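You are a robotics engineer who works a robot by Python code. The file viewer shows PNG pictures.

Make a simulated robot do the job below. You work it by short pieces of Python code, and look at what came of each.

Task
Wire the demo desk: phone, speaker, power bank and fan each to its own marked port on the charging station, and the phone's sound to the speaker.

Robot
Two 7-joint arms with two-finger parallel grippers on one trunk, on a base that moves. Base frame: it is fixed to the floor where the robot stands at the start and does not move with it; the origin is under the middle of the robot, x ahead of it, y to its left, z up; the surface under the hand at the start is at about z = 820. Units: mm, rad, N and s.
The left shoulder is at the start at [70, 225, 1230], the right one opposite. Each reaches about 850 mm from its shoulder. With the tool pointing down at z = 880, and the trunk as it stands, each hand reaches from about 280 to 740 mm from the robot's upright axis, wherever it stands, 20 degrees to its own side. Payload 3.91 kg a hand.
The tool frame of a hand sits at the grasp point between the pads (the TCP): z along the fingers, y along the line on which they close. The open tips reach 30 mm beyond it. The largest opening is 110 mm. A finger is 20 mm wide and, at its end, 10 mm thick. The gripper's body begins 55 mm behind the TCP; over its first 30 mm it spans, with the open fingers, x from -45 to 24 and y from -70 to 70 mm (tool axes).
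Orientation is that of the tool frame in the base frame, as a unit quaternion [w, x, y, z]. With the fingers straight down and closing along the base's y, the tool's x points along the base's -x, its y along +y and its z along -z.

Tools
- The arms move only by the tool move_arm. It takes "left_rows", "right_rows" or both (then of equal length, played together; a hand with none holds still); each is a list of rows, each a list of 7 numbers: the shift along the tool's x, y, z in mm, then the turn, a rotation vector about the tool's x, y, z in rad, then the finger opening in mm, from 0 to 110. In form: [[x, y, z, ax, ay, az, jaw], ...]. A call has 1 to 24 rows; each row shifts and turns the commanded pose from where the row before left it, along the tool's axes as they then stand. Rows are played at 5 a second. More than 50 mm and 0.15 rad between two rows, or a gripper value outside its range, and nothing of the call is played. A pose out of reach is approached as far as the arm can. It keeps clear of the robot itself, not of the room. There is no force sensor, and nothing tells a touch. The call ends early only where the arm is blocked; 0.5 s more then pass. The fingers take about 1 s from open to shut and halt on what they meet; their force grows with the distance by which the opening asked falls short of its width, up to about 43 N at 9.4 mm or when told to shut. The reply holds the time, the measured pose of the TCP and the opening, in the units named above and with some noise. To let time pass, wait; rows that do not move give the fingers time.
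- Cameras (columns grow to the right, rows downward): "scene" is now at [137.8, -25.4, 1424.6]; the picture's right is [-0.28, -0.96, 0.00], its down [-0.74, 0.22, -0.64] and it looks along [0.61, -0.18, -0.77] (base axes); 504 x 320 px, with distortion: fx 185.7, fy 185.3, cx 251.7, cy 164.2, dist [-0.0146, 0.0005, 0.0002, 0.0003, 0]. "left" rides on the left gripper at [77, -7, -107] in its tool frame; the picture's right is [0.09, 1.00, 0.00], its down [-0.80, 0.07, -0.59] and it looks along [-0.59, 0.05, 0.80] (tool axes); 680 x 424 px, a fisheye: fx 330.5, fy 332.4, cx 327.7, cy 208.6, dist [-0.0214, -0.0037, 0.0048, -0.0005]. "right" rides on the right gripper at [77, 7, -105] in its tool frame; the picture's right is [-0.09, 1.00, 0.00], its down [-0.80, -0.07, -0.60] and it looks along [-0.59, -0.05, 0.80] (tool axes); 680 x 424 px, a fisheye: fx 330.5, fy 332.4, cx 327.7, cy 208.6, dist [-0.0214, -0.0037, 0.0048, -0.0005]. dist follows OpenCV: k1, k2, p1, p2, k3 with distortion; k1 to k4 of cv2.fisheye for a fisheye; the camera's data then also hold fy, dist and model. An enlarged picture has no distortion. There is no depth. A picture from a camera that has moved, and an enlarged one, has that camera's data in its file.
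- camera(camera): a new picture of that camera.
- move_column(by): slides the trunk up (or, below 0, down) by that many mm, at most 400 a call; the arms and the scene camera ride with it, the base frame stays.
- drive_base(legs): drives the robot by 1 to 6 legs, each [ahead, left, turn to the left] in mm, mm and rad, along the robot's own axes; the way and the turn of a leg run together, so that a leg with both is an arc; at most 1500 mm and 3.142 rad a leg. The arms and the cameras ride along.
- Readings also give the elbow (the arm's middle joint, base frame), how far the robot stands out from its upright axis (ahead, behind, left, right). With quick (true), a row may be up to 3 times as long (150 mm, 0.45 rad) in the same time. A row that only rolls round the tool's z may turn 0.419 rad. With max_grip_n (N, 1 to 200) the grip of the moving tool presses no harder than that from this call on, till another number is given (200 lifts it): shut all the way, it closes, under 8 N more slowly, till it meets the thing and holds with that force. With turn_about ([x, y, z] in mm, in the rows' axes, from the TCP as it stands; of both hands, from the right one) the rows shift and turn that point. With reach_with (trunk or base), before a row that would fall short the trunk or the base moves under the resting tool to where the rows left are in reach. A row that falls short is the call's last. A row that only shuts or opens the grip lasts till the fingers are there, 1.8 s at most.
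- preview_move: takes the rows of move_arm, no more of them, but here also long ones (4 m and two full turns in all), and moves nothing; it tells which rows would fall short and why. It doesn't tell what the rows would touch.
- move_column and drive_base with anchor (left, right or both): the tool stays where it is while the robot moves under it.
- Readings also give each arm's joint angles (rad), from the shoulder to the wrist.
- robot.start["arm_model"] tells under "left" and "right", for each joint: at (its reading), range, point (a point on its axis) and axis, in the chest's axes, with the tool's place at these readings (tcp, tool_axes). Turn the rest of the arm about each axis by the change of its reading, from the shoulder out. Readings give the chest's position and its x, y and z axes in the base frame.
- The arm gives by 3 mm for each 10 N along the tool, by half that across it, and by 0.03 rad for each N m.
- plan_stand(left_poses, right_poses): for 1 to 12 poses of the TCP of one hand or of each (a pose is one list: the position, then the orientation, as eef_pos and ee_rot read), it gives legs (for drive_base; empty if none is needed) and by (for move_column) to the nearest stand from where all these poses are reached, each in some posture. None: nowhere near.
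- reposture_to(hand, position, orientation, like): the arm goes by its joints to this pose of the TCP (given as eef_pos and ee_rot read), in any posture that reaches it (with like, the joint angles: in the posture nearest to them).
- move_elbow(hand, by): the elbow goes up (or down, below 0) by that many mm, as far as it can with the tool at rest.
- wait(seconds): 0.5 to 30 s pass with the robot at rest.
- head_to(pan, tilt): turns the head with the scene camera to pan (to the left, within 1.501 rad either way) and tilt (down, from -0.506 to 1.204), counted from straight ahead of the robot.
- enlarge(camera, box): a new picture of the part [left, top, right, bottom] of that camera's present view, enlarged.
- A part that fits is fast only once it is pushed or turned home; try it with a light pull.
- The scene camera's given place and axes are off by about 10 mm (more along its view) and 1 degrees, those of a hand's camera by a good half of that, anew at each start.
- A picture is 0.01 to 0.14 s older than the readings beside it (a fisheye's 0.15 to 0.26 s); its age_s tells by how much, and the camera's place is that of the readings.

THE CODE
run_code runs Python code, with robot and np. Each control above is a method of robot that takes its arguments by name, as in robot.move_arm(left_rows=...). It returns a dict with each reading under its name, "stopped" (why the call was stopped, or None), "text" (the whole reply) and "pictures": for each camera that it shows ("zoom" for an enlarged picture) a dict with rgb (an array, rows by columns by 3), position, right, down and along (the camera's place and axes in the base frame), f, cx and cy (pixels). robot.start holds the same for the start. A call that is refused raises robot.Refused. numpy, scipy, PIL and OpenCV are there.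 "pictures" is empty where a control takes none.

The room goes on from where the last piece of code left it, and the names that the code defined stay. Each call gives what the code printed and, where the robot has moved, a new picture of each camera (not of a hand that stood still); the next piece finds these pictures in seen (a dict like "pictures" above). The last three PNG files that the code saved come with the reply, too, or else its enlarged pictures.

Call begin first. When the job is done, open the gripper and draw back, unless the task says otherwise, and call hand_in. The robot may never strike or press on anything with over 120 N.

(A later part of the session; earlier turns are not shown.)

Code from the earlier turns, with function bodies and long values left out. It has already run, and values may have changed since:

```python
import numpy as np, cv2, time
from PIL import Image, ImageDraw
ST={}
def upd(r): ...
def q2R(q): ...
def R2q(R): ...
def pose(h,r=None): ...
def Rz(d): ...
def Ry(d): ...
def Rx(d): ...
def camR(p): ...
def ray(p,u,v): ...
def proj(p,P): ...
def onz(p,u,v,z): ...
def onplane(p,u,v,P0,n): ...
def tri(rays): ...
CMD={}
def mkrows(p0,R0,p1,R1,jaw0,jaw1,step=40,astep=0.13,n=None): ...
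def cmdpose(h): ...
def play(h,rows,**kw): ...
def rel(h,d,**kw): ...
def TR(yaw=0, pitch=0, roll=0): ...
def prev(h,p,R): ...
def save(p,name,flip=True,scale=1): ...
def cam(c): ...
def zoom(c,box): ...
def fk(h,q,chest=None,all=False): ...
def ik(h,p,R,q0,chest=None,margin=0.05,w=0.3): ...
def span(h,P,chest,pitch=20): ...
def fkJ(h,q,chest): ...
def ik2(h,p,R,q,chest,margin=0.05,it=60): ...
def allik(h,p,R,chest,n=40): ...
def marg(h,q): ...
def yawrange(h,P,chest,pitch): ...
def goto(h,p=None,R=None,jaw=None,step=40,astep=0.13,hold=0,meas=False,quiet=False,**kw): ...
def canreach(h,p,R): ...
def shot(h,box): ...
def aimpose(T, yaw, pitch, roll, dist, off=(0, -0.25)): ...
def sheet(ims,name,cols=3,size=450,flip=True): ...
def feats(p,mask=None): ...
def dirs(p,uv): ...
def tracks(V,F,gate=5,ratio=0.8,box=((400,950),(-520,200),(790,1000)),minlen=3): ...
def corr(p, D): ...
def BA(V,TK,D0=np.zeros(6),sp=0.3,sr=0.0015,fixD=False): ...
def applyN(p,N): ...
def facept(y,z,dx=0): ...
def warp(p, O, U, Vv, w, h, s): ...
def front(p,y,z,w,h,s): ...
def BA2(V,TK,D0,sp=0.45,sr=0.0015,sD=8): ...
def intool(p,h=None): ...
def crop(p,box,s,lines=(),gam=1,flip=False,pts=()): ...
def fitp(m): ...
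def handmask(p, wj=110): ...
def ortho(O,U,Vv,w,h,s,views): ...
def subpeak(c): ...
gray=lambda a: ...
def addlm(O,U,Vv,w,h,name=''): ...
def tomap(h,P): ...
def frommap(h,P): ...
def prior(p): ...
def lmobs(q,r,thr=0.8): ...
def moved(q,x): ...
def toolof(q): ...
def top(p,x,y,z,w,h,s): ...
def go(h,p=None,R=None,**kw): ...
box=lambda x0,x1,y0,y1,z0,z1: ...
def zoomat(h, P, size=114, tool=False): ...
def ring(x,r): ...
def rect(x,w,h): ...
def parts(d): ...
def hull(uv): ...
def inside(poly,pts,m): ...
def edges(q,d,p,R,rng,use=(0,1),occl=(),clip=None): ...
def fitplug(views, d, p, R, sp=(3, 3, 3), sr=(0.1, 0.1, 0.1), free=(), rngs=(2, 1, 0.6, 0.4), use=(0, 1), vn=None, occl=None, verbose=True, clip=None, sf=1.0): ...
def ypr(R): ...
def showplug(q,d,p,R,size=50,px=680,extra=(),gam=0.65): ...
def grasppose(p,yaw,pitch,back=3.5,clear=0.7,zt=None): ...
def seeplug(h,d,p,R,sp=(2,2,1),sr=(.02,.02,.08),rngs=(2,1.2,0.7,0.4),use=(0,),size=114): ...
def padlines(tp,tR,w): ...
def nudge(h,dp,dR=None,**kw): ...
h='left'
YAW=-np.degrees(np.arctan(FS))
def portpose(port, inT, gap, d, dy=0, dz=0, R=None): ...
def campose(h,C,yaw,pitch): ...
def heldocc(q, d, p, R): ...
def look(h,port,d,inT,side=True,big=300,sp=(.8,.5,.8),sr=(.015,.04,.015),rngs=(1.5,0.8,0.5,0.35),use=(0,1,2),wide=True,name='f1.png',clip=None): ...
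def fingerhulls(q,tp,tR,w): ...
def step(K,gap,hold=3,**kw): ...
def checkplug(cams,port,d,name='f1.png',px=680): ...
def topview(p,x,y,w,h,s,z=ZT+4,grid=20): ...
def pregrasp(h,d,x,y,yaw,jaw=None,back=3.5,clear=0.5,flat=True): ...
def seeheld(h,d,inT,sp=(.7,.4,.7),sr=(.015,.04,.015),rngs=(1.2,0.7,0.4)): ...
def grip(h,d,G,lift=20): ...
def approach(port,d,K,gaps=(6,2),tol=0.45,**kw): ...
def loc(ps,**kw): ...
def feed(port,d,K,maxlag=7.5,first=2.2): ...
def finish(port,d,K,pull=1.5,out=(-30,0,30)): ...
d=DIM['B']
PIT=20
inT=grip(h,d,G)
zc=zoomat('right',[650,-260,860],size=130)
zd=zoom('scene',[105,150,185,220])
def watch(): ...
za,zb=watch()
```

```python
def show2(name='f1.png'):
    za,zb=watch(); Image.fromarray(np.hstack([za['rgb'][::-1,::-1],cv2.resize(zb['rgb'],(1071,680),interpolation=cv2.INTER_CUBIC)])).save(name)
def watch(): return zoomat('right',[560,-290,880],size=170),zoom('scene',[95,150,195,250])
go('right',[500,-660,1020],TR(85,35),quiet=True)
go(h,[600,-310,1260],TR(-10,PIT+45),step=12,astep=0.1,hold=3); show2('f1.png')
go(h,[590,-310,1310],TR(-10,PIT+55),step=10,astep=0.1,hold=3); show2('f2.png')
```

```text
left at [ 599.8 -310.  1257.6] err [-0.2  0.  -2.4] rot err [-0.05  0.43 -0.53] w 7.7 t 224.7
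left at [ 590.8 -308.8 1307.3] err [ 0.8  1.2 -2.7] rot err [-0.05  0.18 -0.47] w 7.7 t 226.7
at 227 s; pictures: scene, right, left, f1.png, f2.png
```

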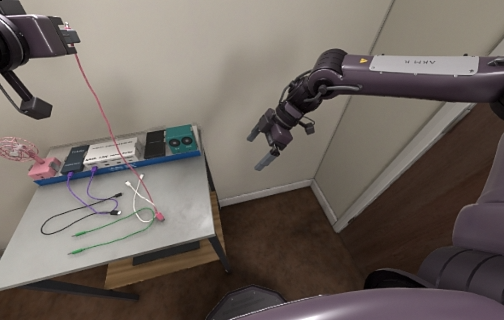

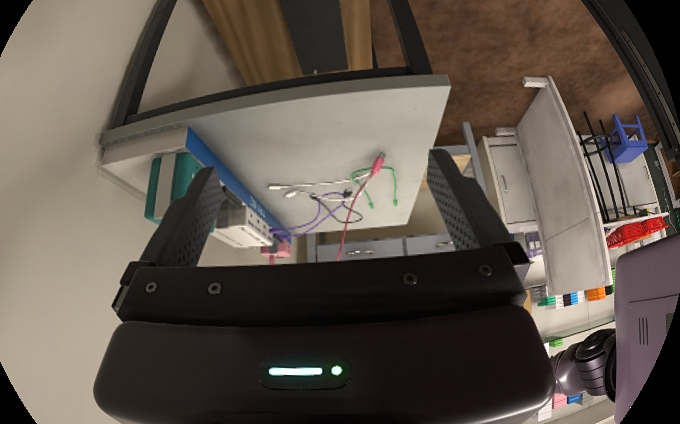

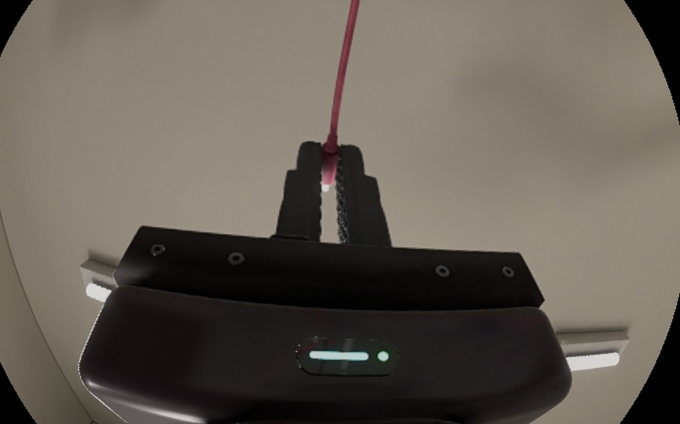

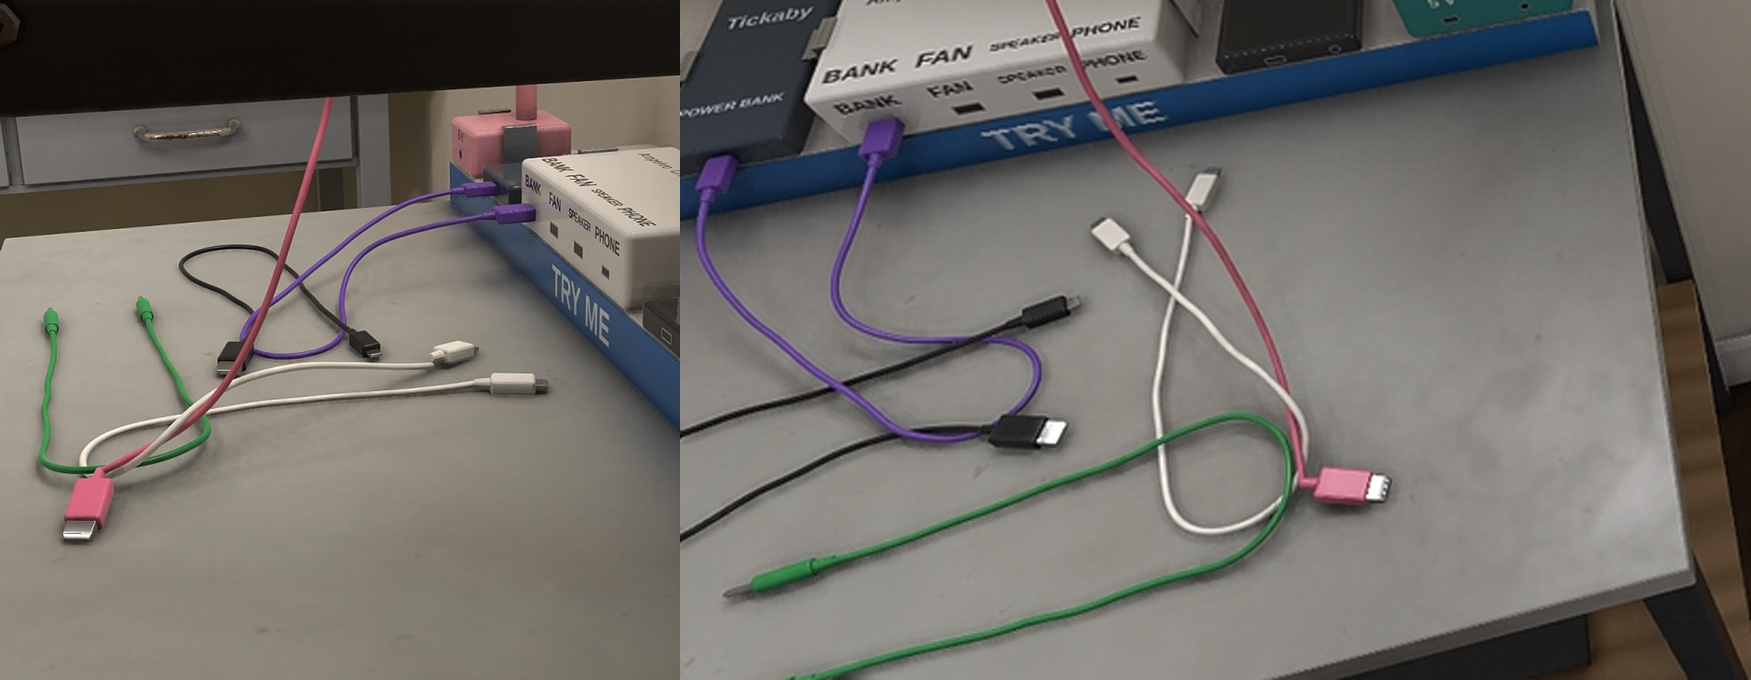

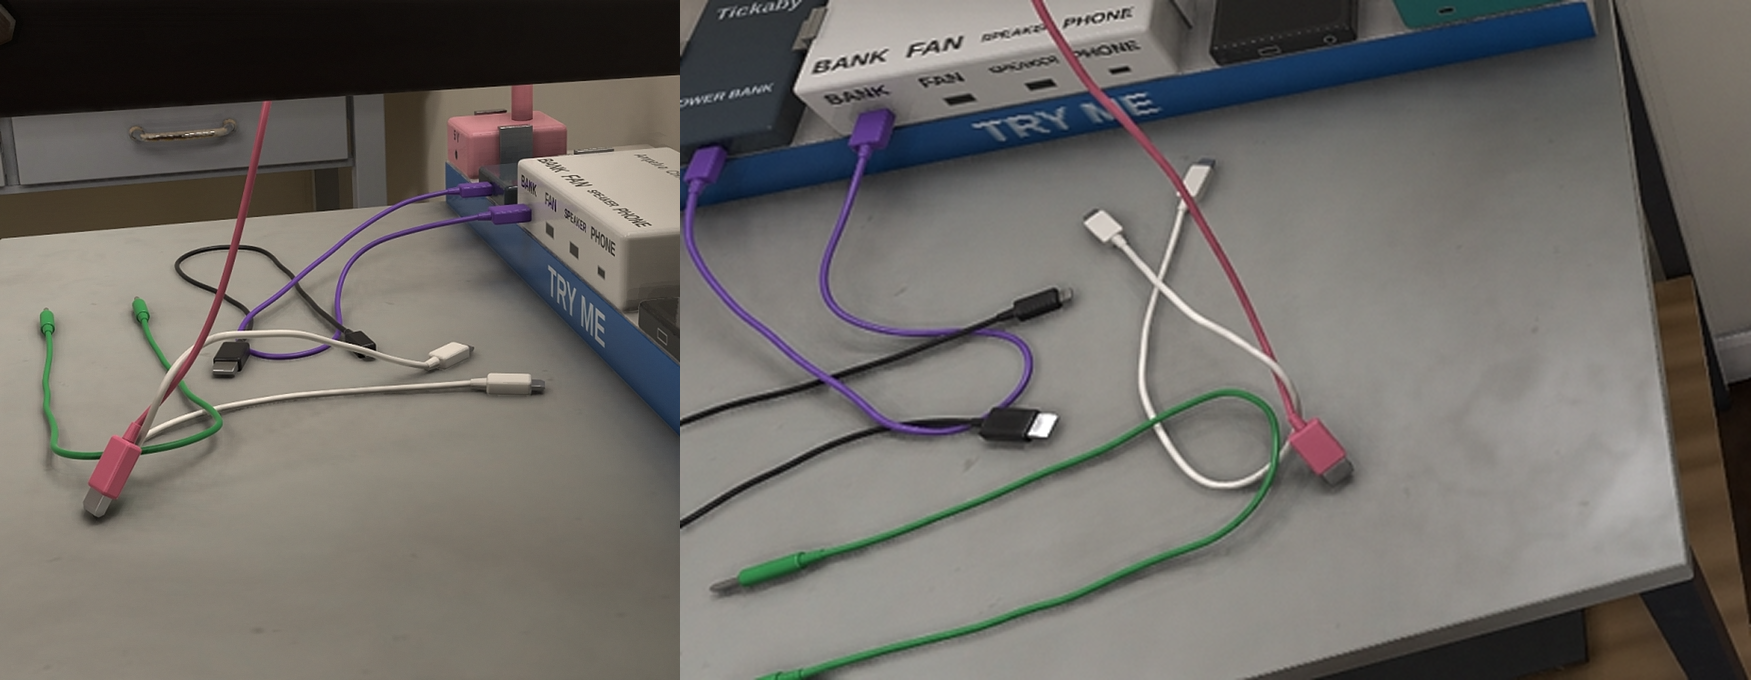

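```python
go(h,[580,-300,1355],TR(-10,PIT+60),step=8,astep=0.1,hold=4); show2('f1.png')
```

```text
left at [ 582.4 -299.1 1353.1] err [ 2.4  0.9 -1.9] rot err [ 0.18  0.26 -0.36] w 7.7 t 228.8
at 229 s; pictures: scene, left, f1.png
```

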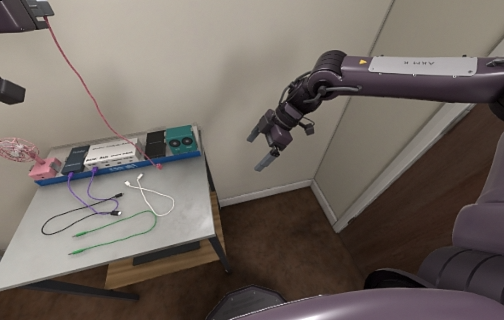

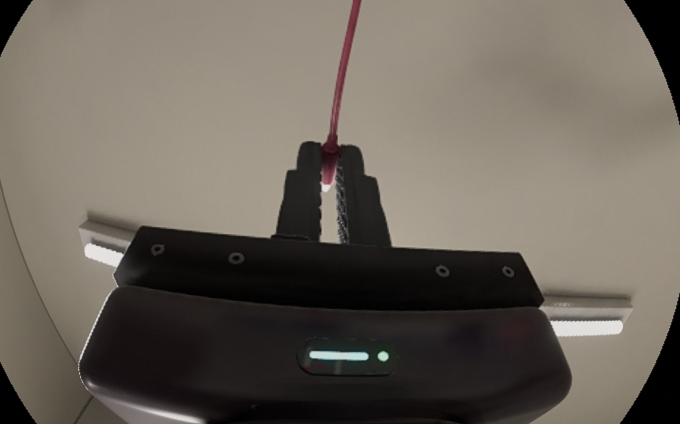

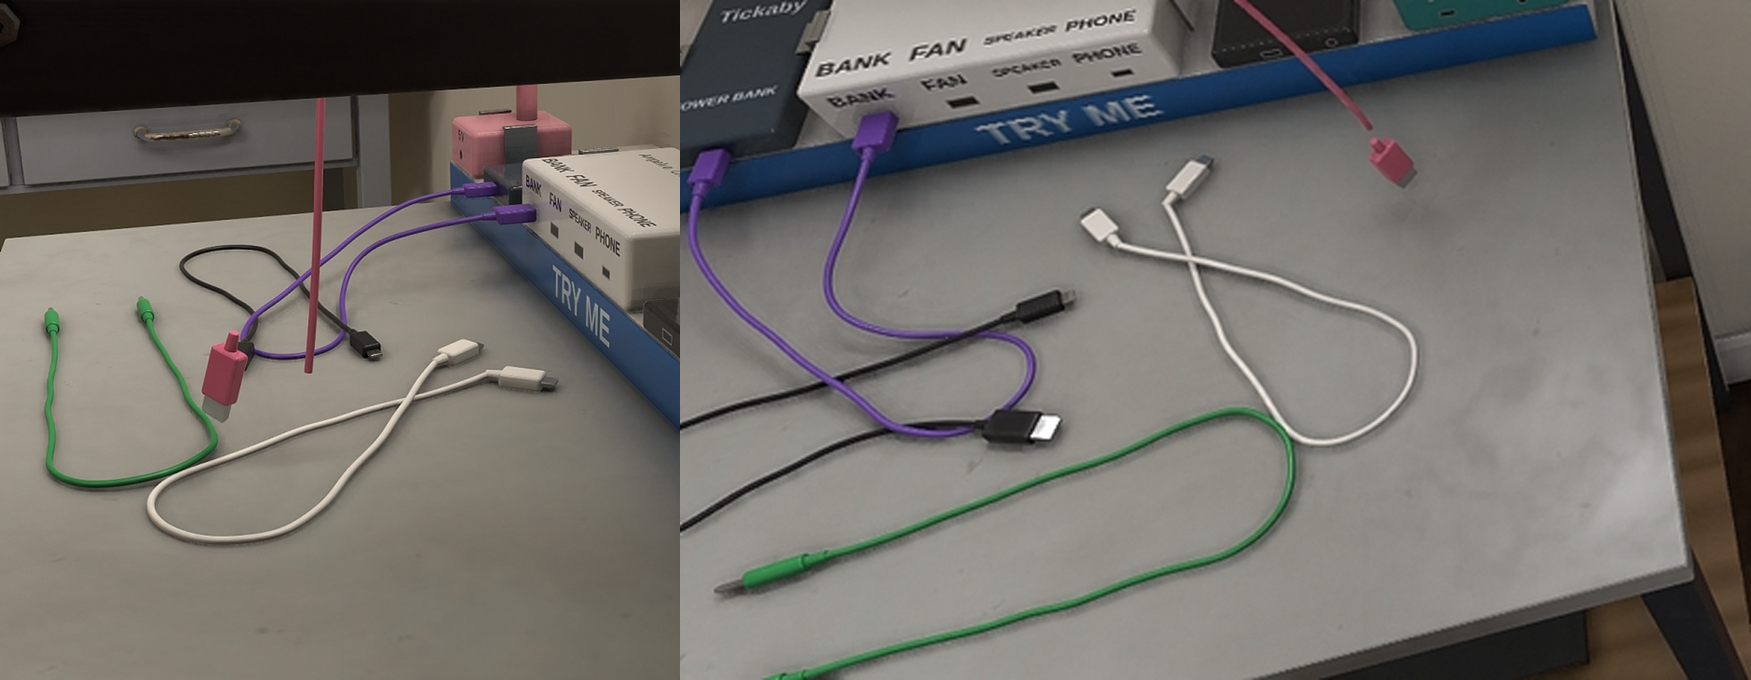

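```python
upd(robot.wait(seconds=12)); show2('f1.png')
```

```text
at 246 s; pictures: scene, f1.png
```

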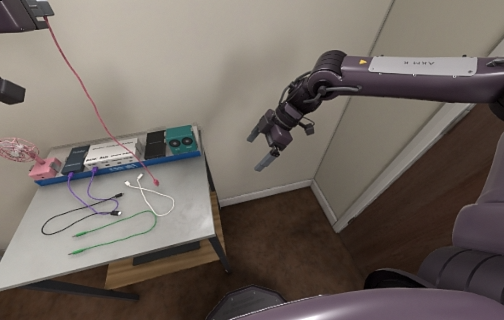

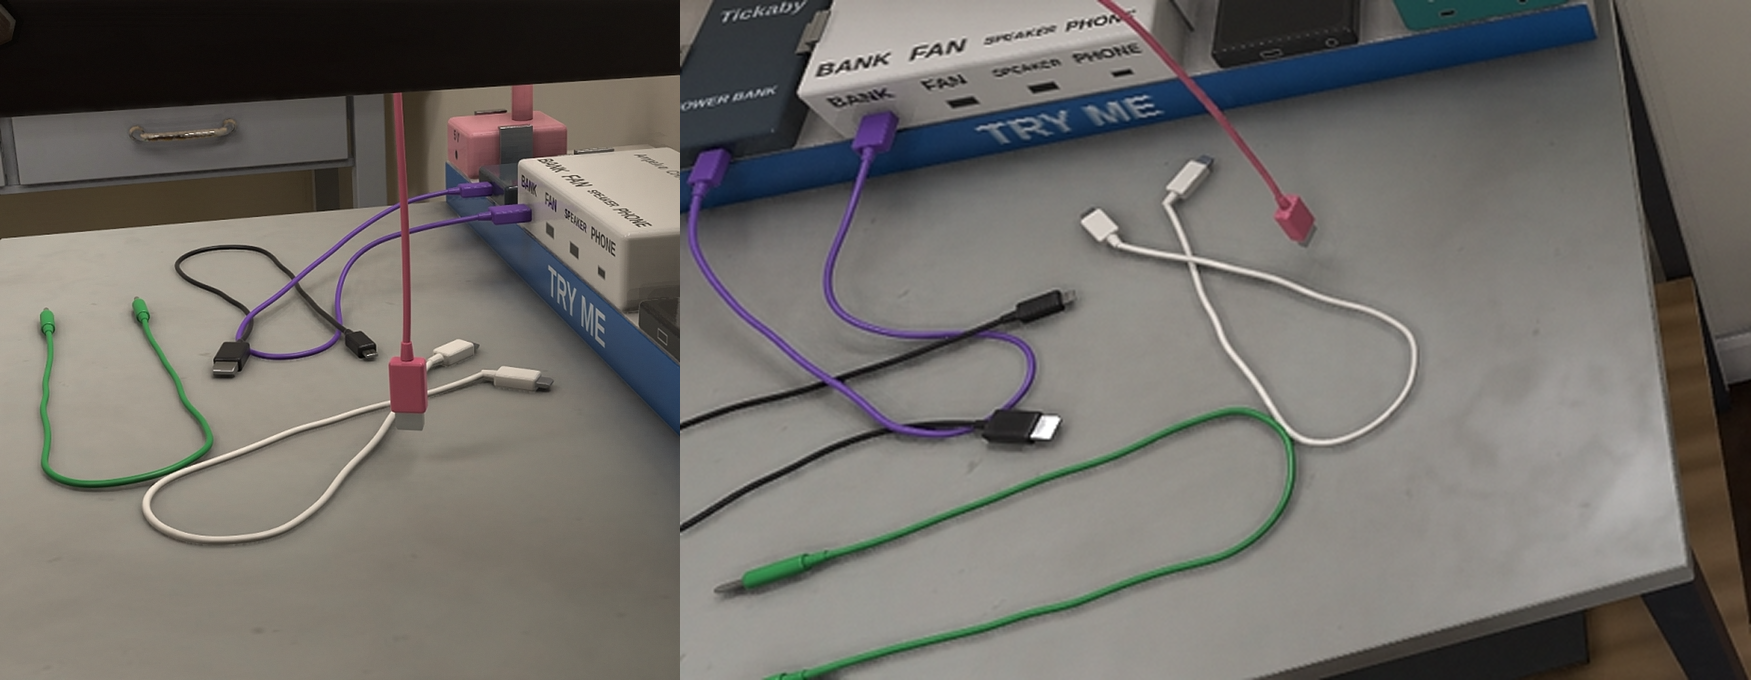

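```python
go('right',[470,-740,1050],TR(60,30),jaw=0,quiet=True)
go(h,[600,-230,1365],TR(0,PIT+60),step=10,quiet=True)
r=upd(robot.drive_base(legs=[[15,300,0]],anchor='left')); print(r['robot x, y, heading'],r['stopped'],r['left_eef_pos'],r['left_joint angles']); CMD.clear()
go(h,[632,-140,1365],TR(10,PIT+60),step=8)
upd(robot.wait(seconds=8))
go('right',[560,-420,1020],TR(70,35),quiet=True)
def watch(): return zoomat('right',[620,-100,850],size=170),zoom('scene',[150,130,270,250])
show2('f1.png')
```

```text
[14.2, -198.4, 0.001] None [602.1, -228.6, 1364.5] [2.217, 0.188, -1.525, 1.611, -1.482, -0.738, 2.944]
left at [ 631.6 -140.3 1363.8] err [-0.4 -0.3 -1.2] rot err [-0.2   0.24  0.03] w 7.7 t 259.5
at 269 s; pictures: scene, right, left, f1.png
```

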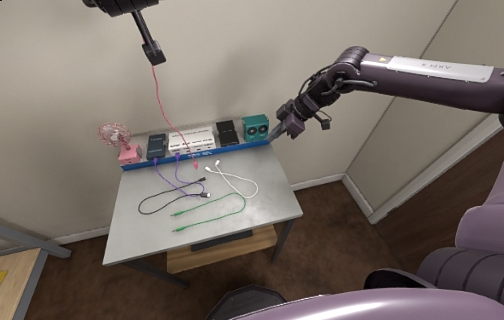

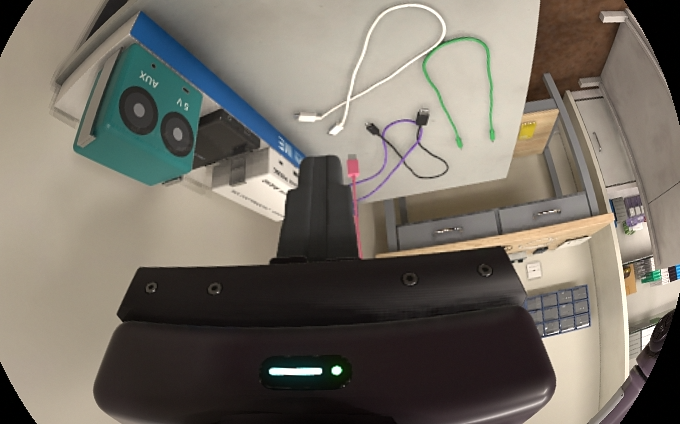

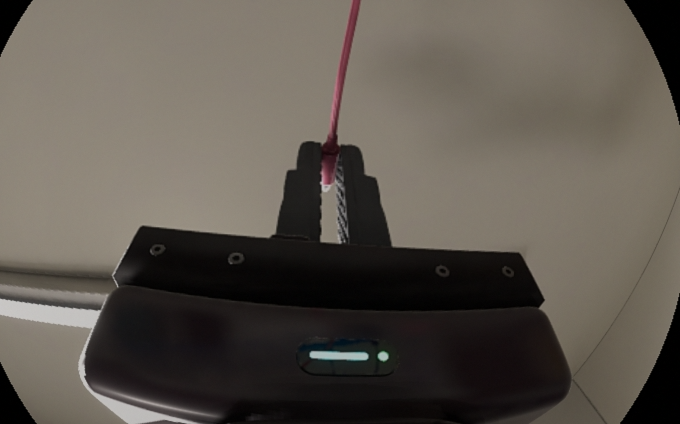

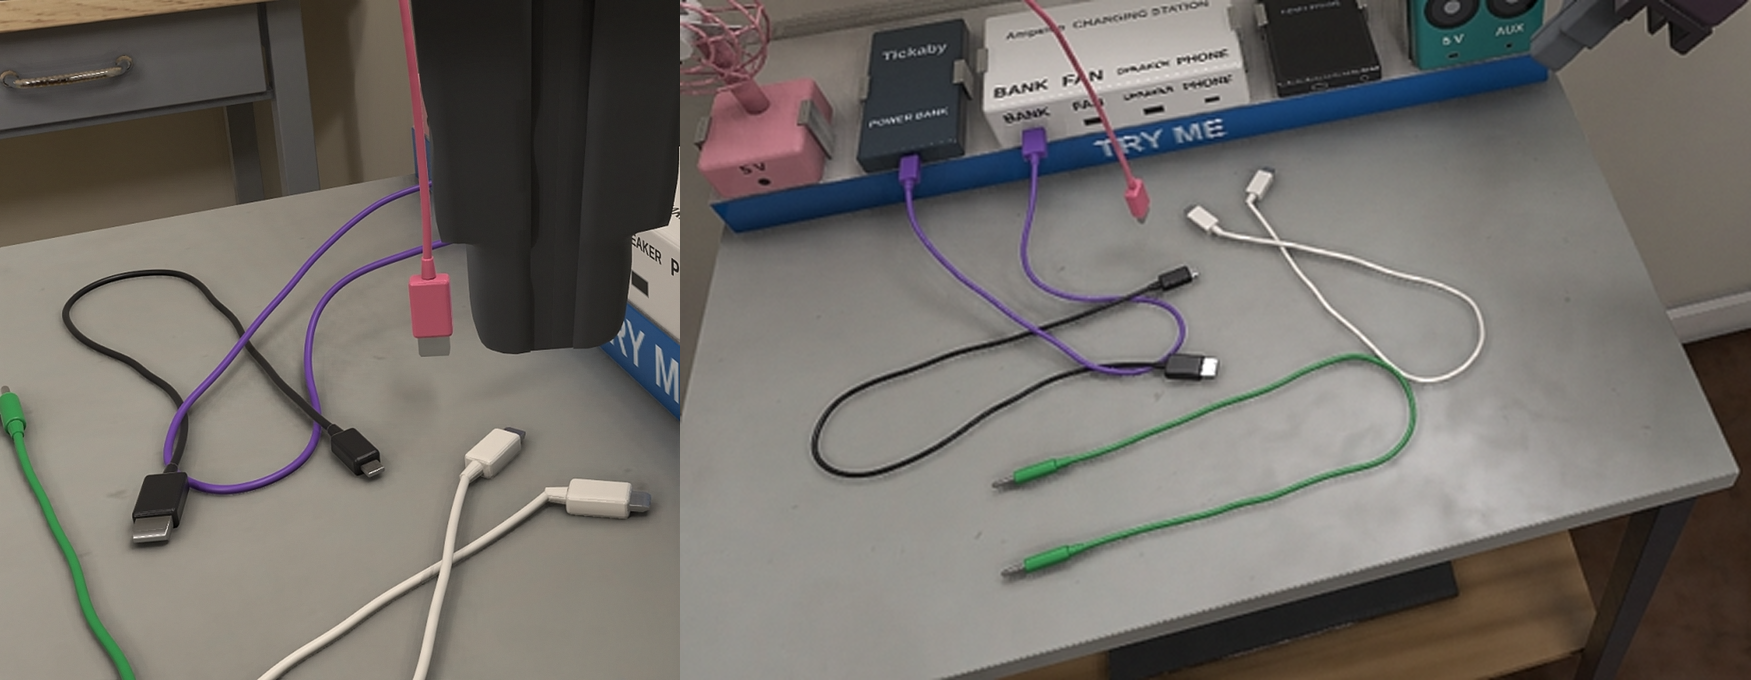

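```python
za,zb=watch()
rc=prior(za); print(tri([ray(rc,679-434,679-355),ray(zb,(1143-680)/2.125,222/2.125)]))
go(h,[652,-145,1365],TR(0,PIT+60),step=5); upd(robot.wait(seconds=3))
go(h,[652,-145,1341],TR(0,PIT+60),step=6,quiet=True)
go(h,[643,-120,1325],TR(0,PIT+60),step=6,quiet=True)
go(h,[622,-92,1290],TR(0,PIT+55),step=8,hold=2)
go('right',[530,-420,1020],TR(75,35),quiet=True)
show2('f1.png')
```

```text
(array([ 633.867, -146.772,  852.815]), [4.27, 4.27])
left at [ 652.8 -142.7 1364.1] err [ 0.8  2.3 -0.9] rot err [-0.15 -0.27  0.18] w 7.7 t 270.8
left at [ 621.8  -91.3 1288.6] err [-0.2  0.7 -1.4] rot err [ 0.18 -0.05  0.14] w 7.7 t 278.8
at 280 s; pictures: scene, right, left, f1.png
```

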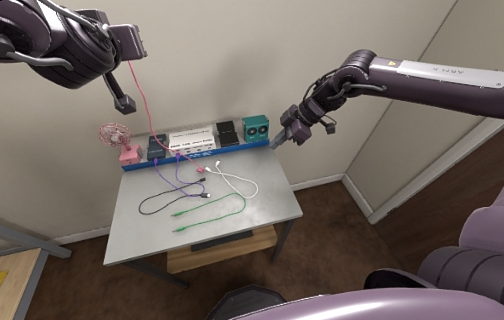

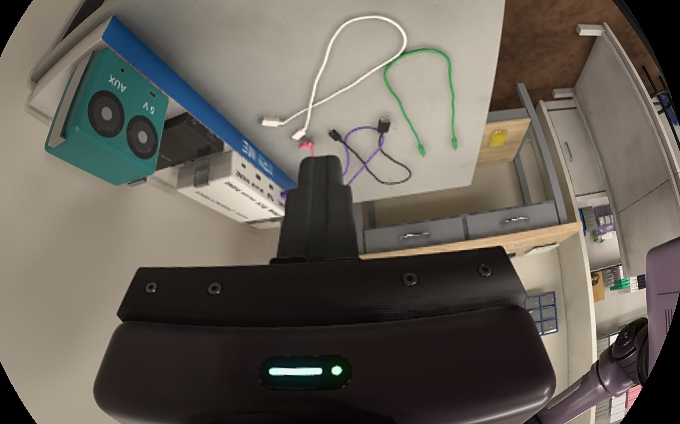

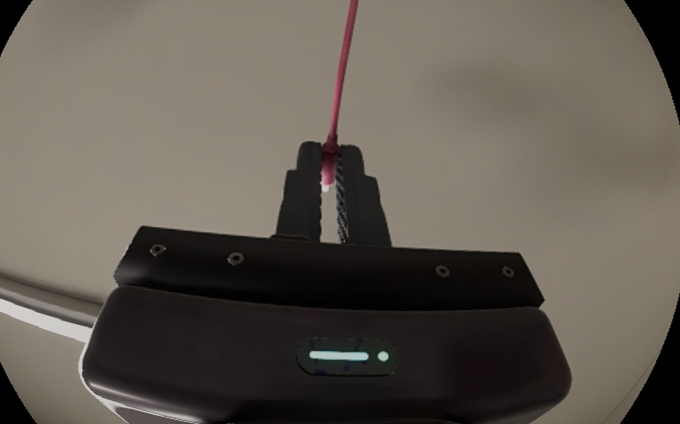

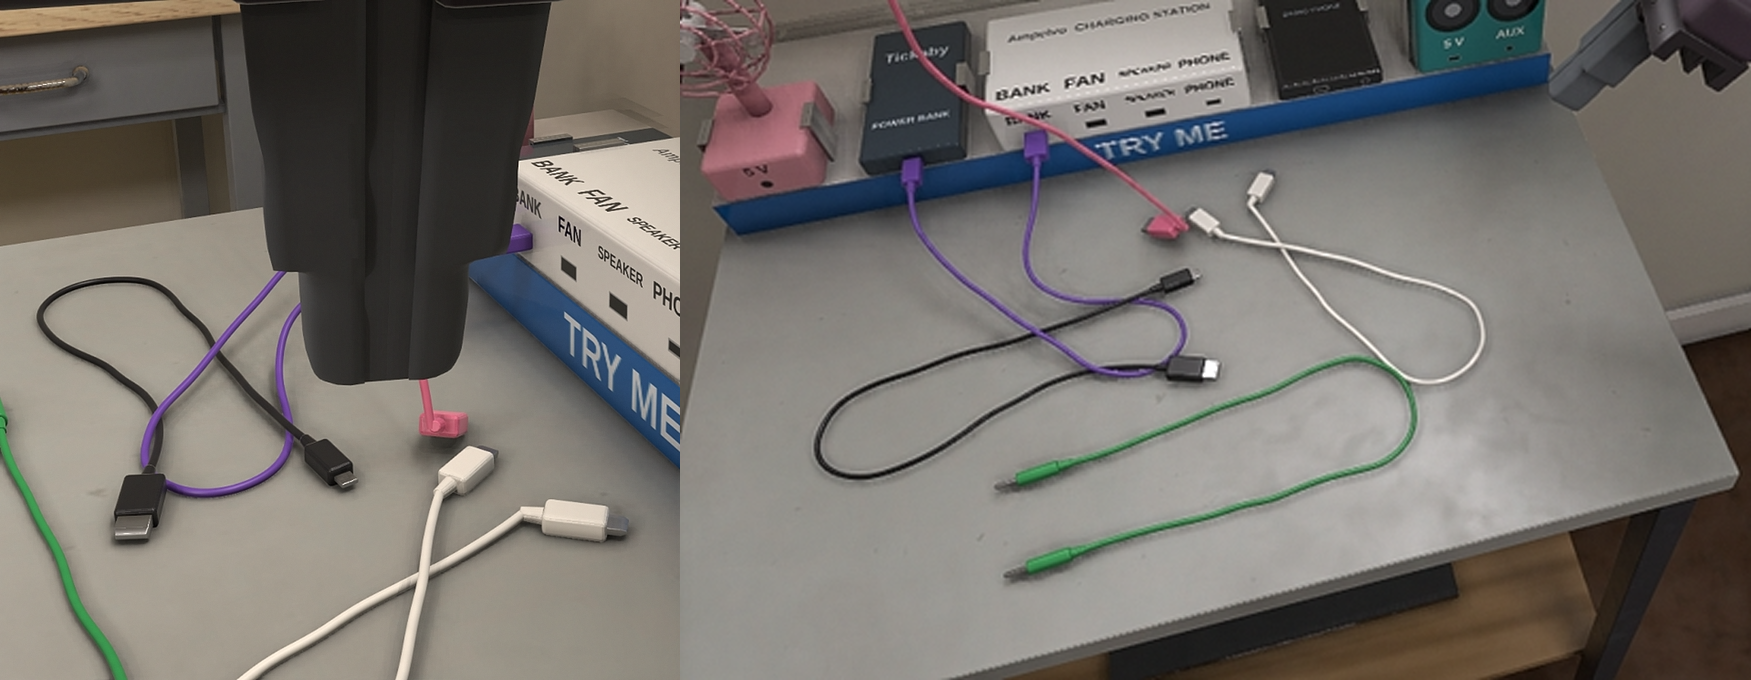

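```python
go('right',[490,-430,1040],TR(75,40),quiet=True)
go(h,[655,-160,1345],TR(0,PIT+60),step=6); upd(robot.wait(seconds=3))
def watch(): return zoomat('right',[640,-140,840],size=114),zoom('scene',[165,140,245,220])
go(h,[655,-160,1334],TR(0,PIT+60),step=4,quiet=True)
go(h,[620,-110,1324],TR(0,PIT+60),step=6,hold=2,quiet=True)
show2('f1.png')
```

```text
left at [ 654.9 -158.2 1345.3] err [-0.1  1.8  0.3] rot err [-0.13 -0.02  0.34] w 7.7 t 286.6
at 294 s; pictures: scene, right, left, f1.png
```

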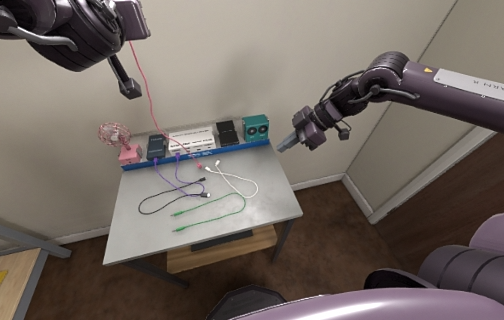

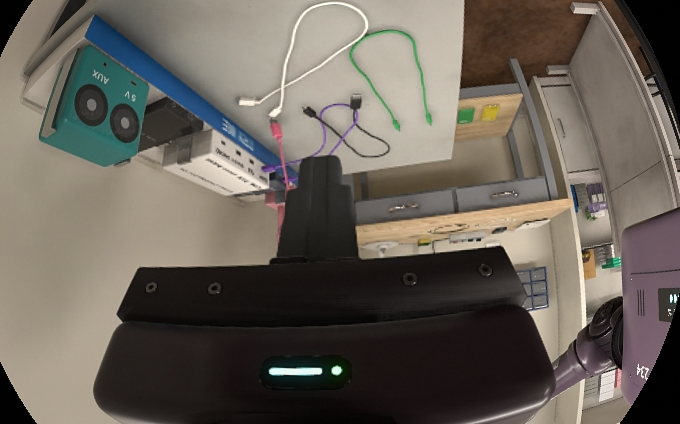

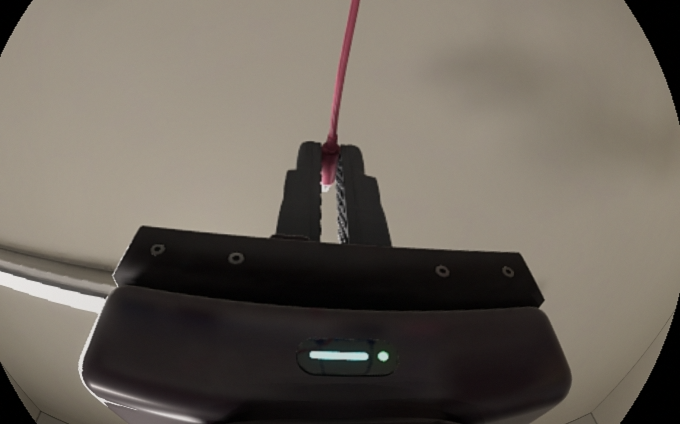

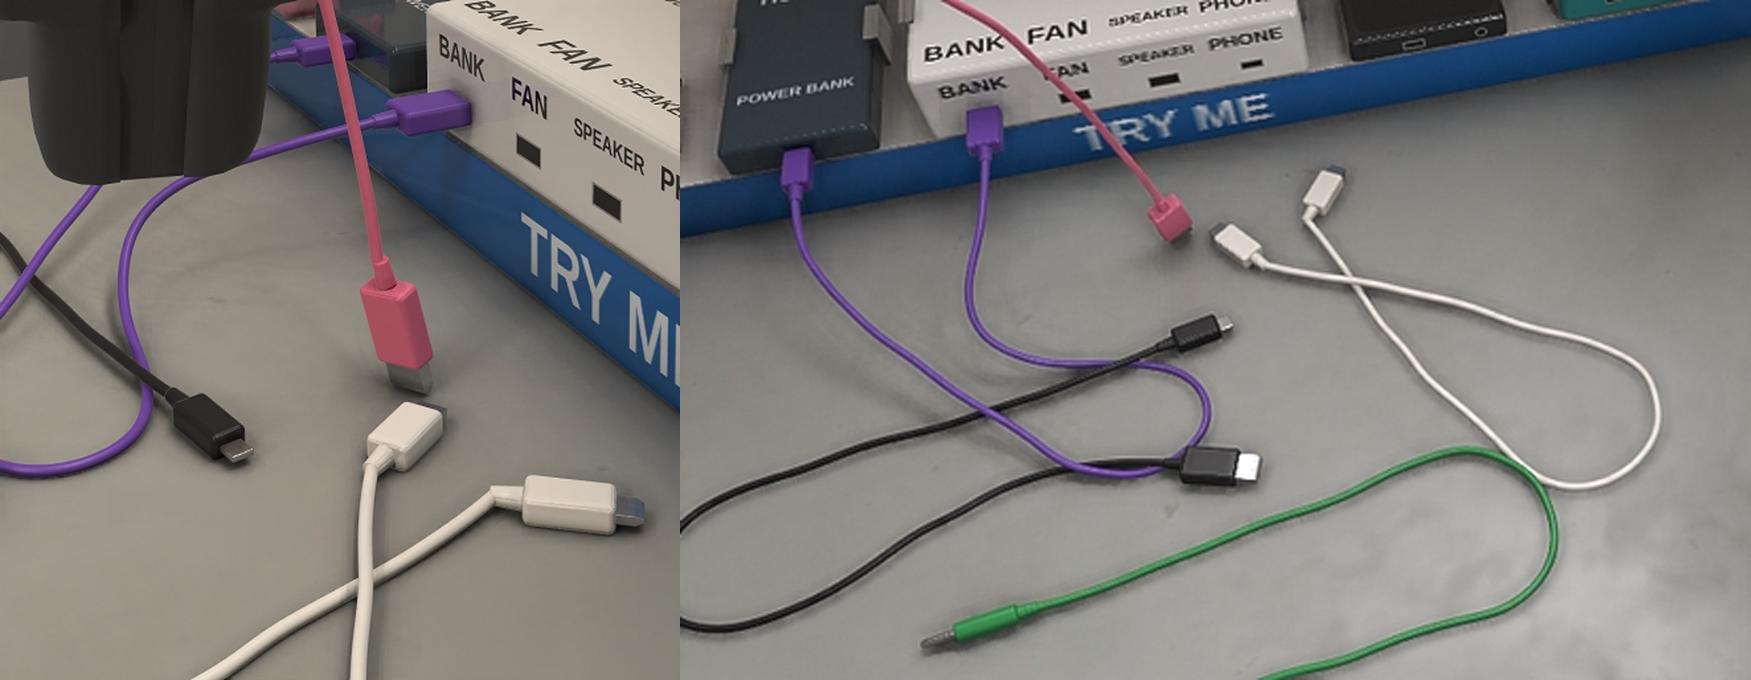

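```python
go(h,[595,-50,1305],TR(0,PIT+60),step=7,quiet=True)
go(h,[560,-10,1255],TR(0,PIT+55),step=8,hold=2,quiet=True)
show2('f1.png')
```

```text
at 299 s; pictures: scene, left, f1.png
```

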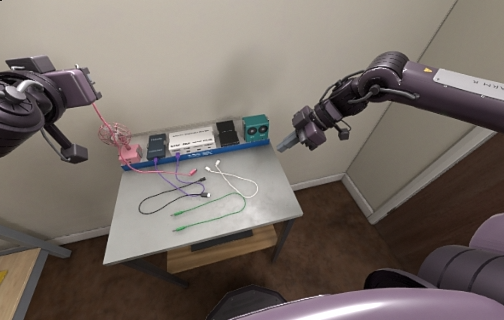

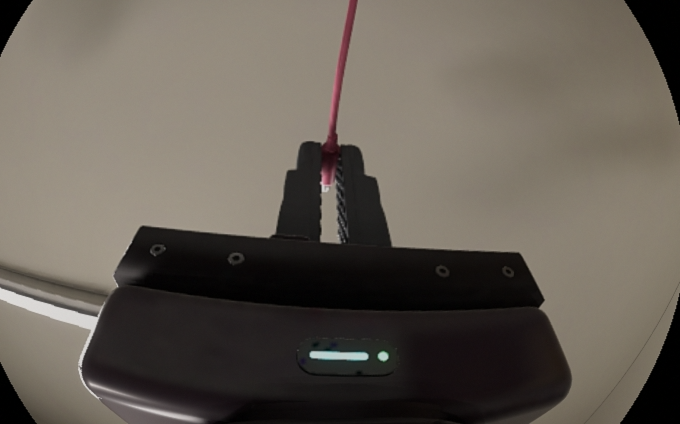

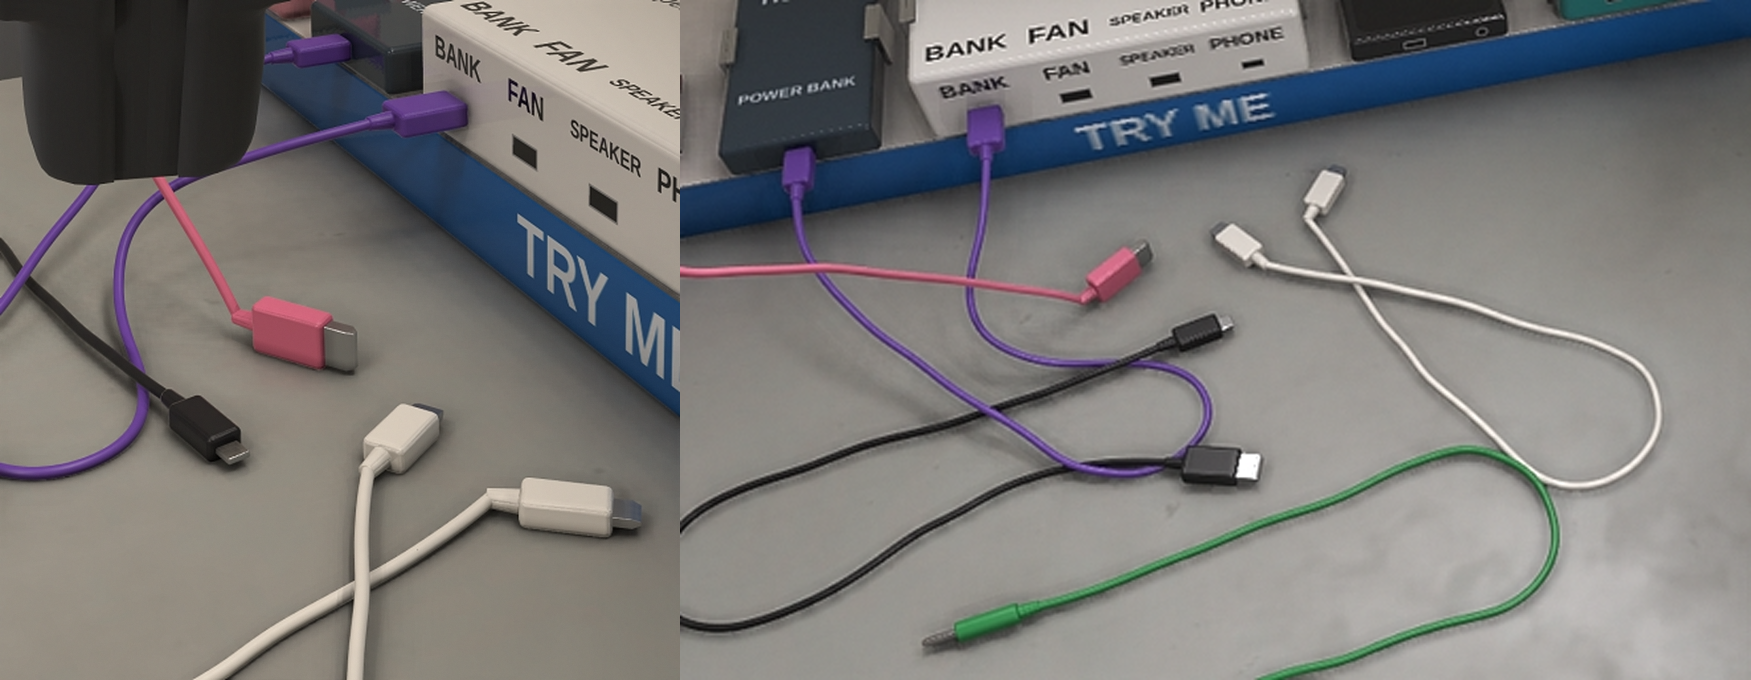

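```python
go(h,[500,-10,1170],TR(-5,PIT+40),step=15,quiet=True)
go(h,[480,30,1080],TR(-5,PIT+25),step=15,quiet=True)
go(h,[520,80,990],TR(-5,PIT+10),step=15,quiet=True)
go(h,[590,96,925],TR(YAW,PIT),step=15,quiet=True)
p1,R1=portpose('fan',inT,30,d,R=TR(YAW,PIT)); print(p1)
go(h,p1,R1,step=12,hold=2); print(ST['left_joint angles'])
show2('f1.png')
```

```text
[656.637  97.294 895.062]
left at [656.9  97.6 894.1] err [ 0.263  0.306 -0.962] rot err [-0.14 -0.28  0.09] w 7.7 t 310.7
[1.719, 0.717, -2.136, 1.309, -0.846, 0.023, 2.194]
at 311 s; pictures: scene, left, f1.png
```

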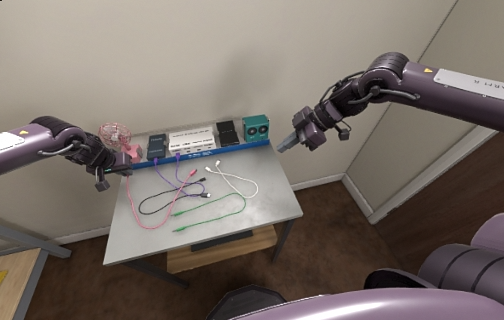

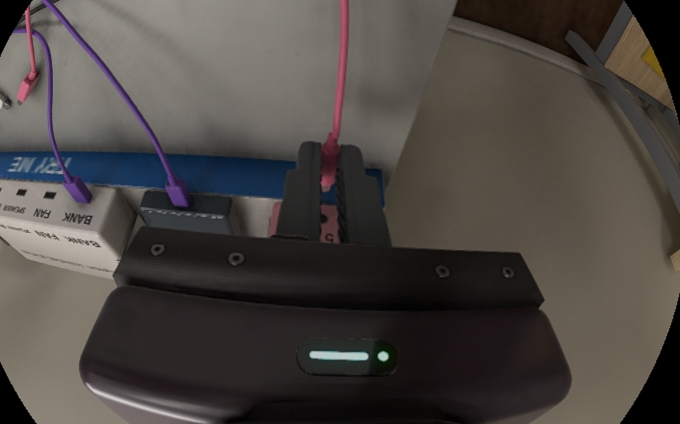

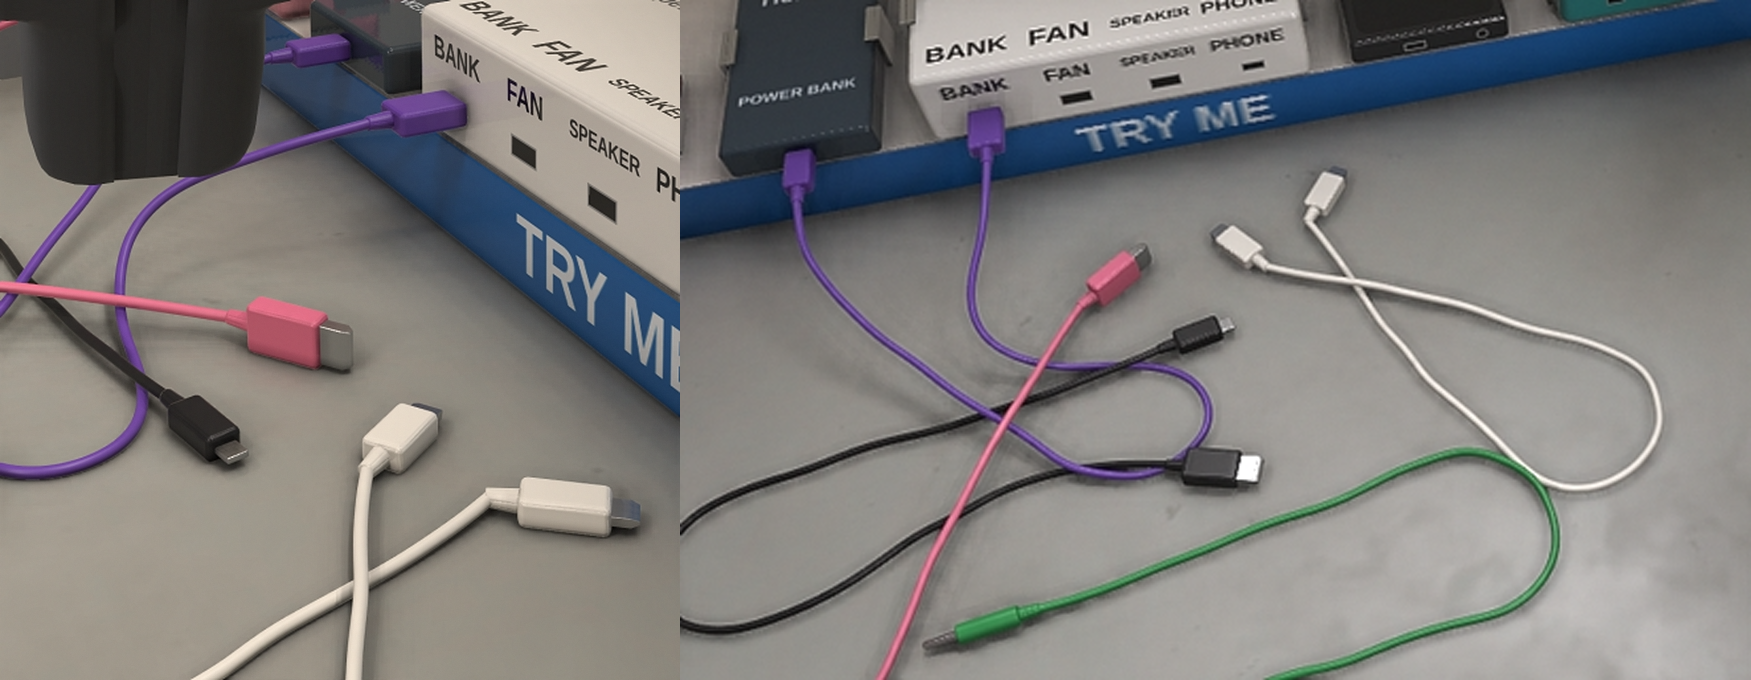

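```python
p,R=campose('right',[622,-175,950],90,45); print(p)
go('right',[600,-150,990],TR(85,45),quiet=True)
go('right',p,R,hold=3)
p1,R1=portpose('fan',inT,12,d,R=TR(YAW,PIT)); go(h,p1,R1,step=10,hold=3)
K=look(h,'fan',d,inT,sr=(1e-3,.05,.015))
print([v['nlm'] for v in K['views']],[v['x'].round(3) for v in K['views']])
zb=zoom('scene',[90,110,150,170]); save(zb,'f2.png',flip=False,scale=1.6)
```

```text
[632.551 -30.692 927.107]
right at [630.3 -31.3 928.3] err [-2.251 -0.608  1.193] rot err [-0.28  0.06 -0.15] w 0.2 t 316.0
left at [675.3  97.7 893. ] err [ 0.668  0.808 -2.062] rot err [-0.14 -0.28  0.09] w 7.7 t 317.6
tip-port (in,left,up) [-12.44   1.37  -0.88] plug ypr [ 0.3  1.3 -0.3] in tool [-13.28   0.16  32.45] [0.2 1.1 0. ] tcp-read [-0.6  0.7 -0.1]
[6, 15] [array([-0.402,  1.327,  0.72 , -0.   , -0.   , -0.001]), array([ 0.99 ,  1.048, -1.419, -0.002, -0.001,  0.003])]
at 318 s; pictures: scene, right, left, f1.png, f2.png
```

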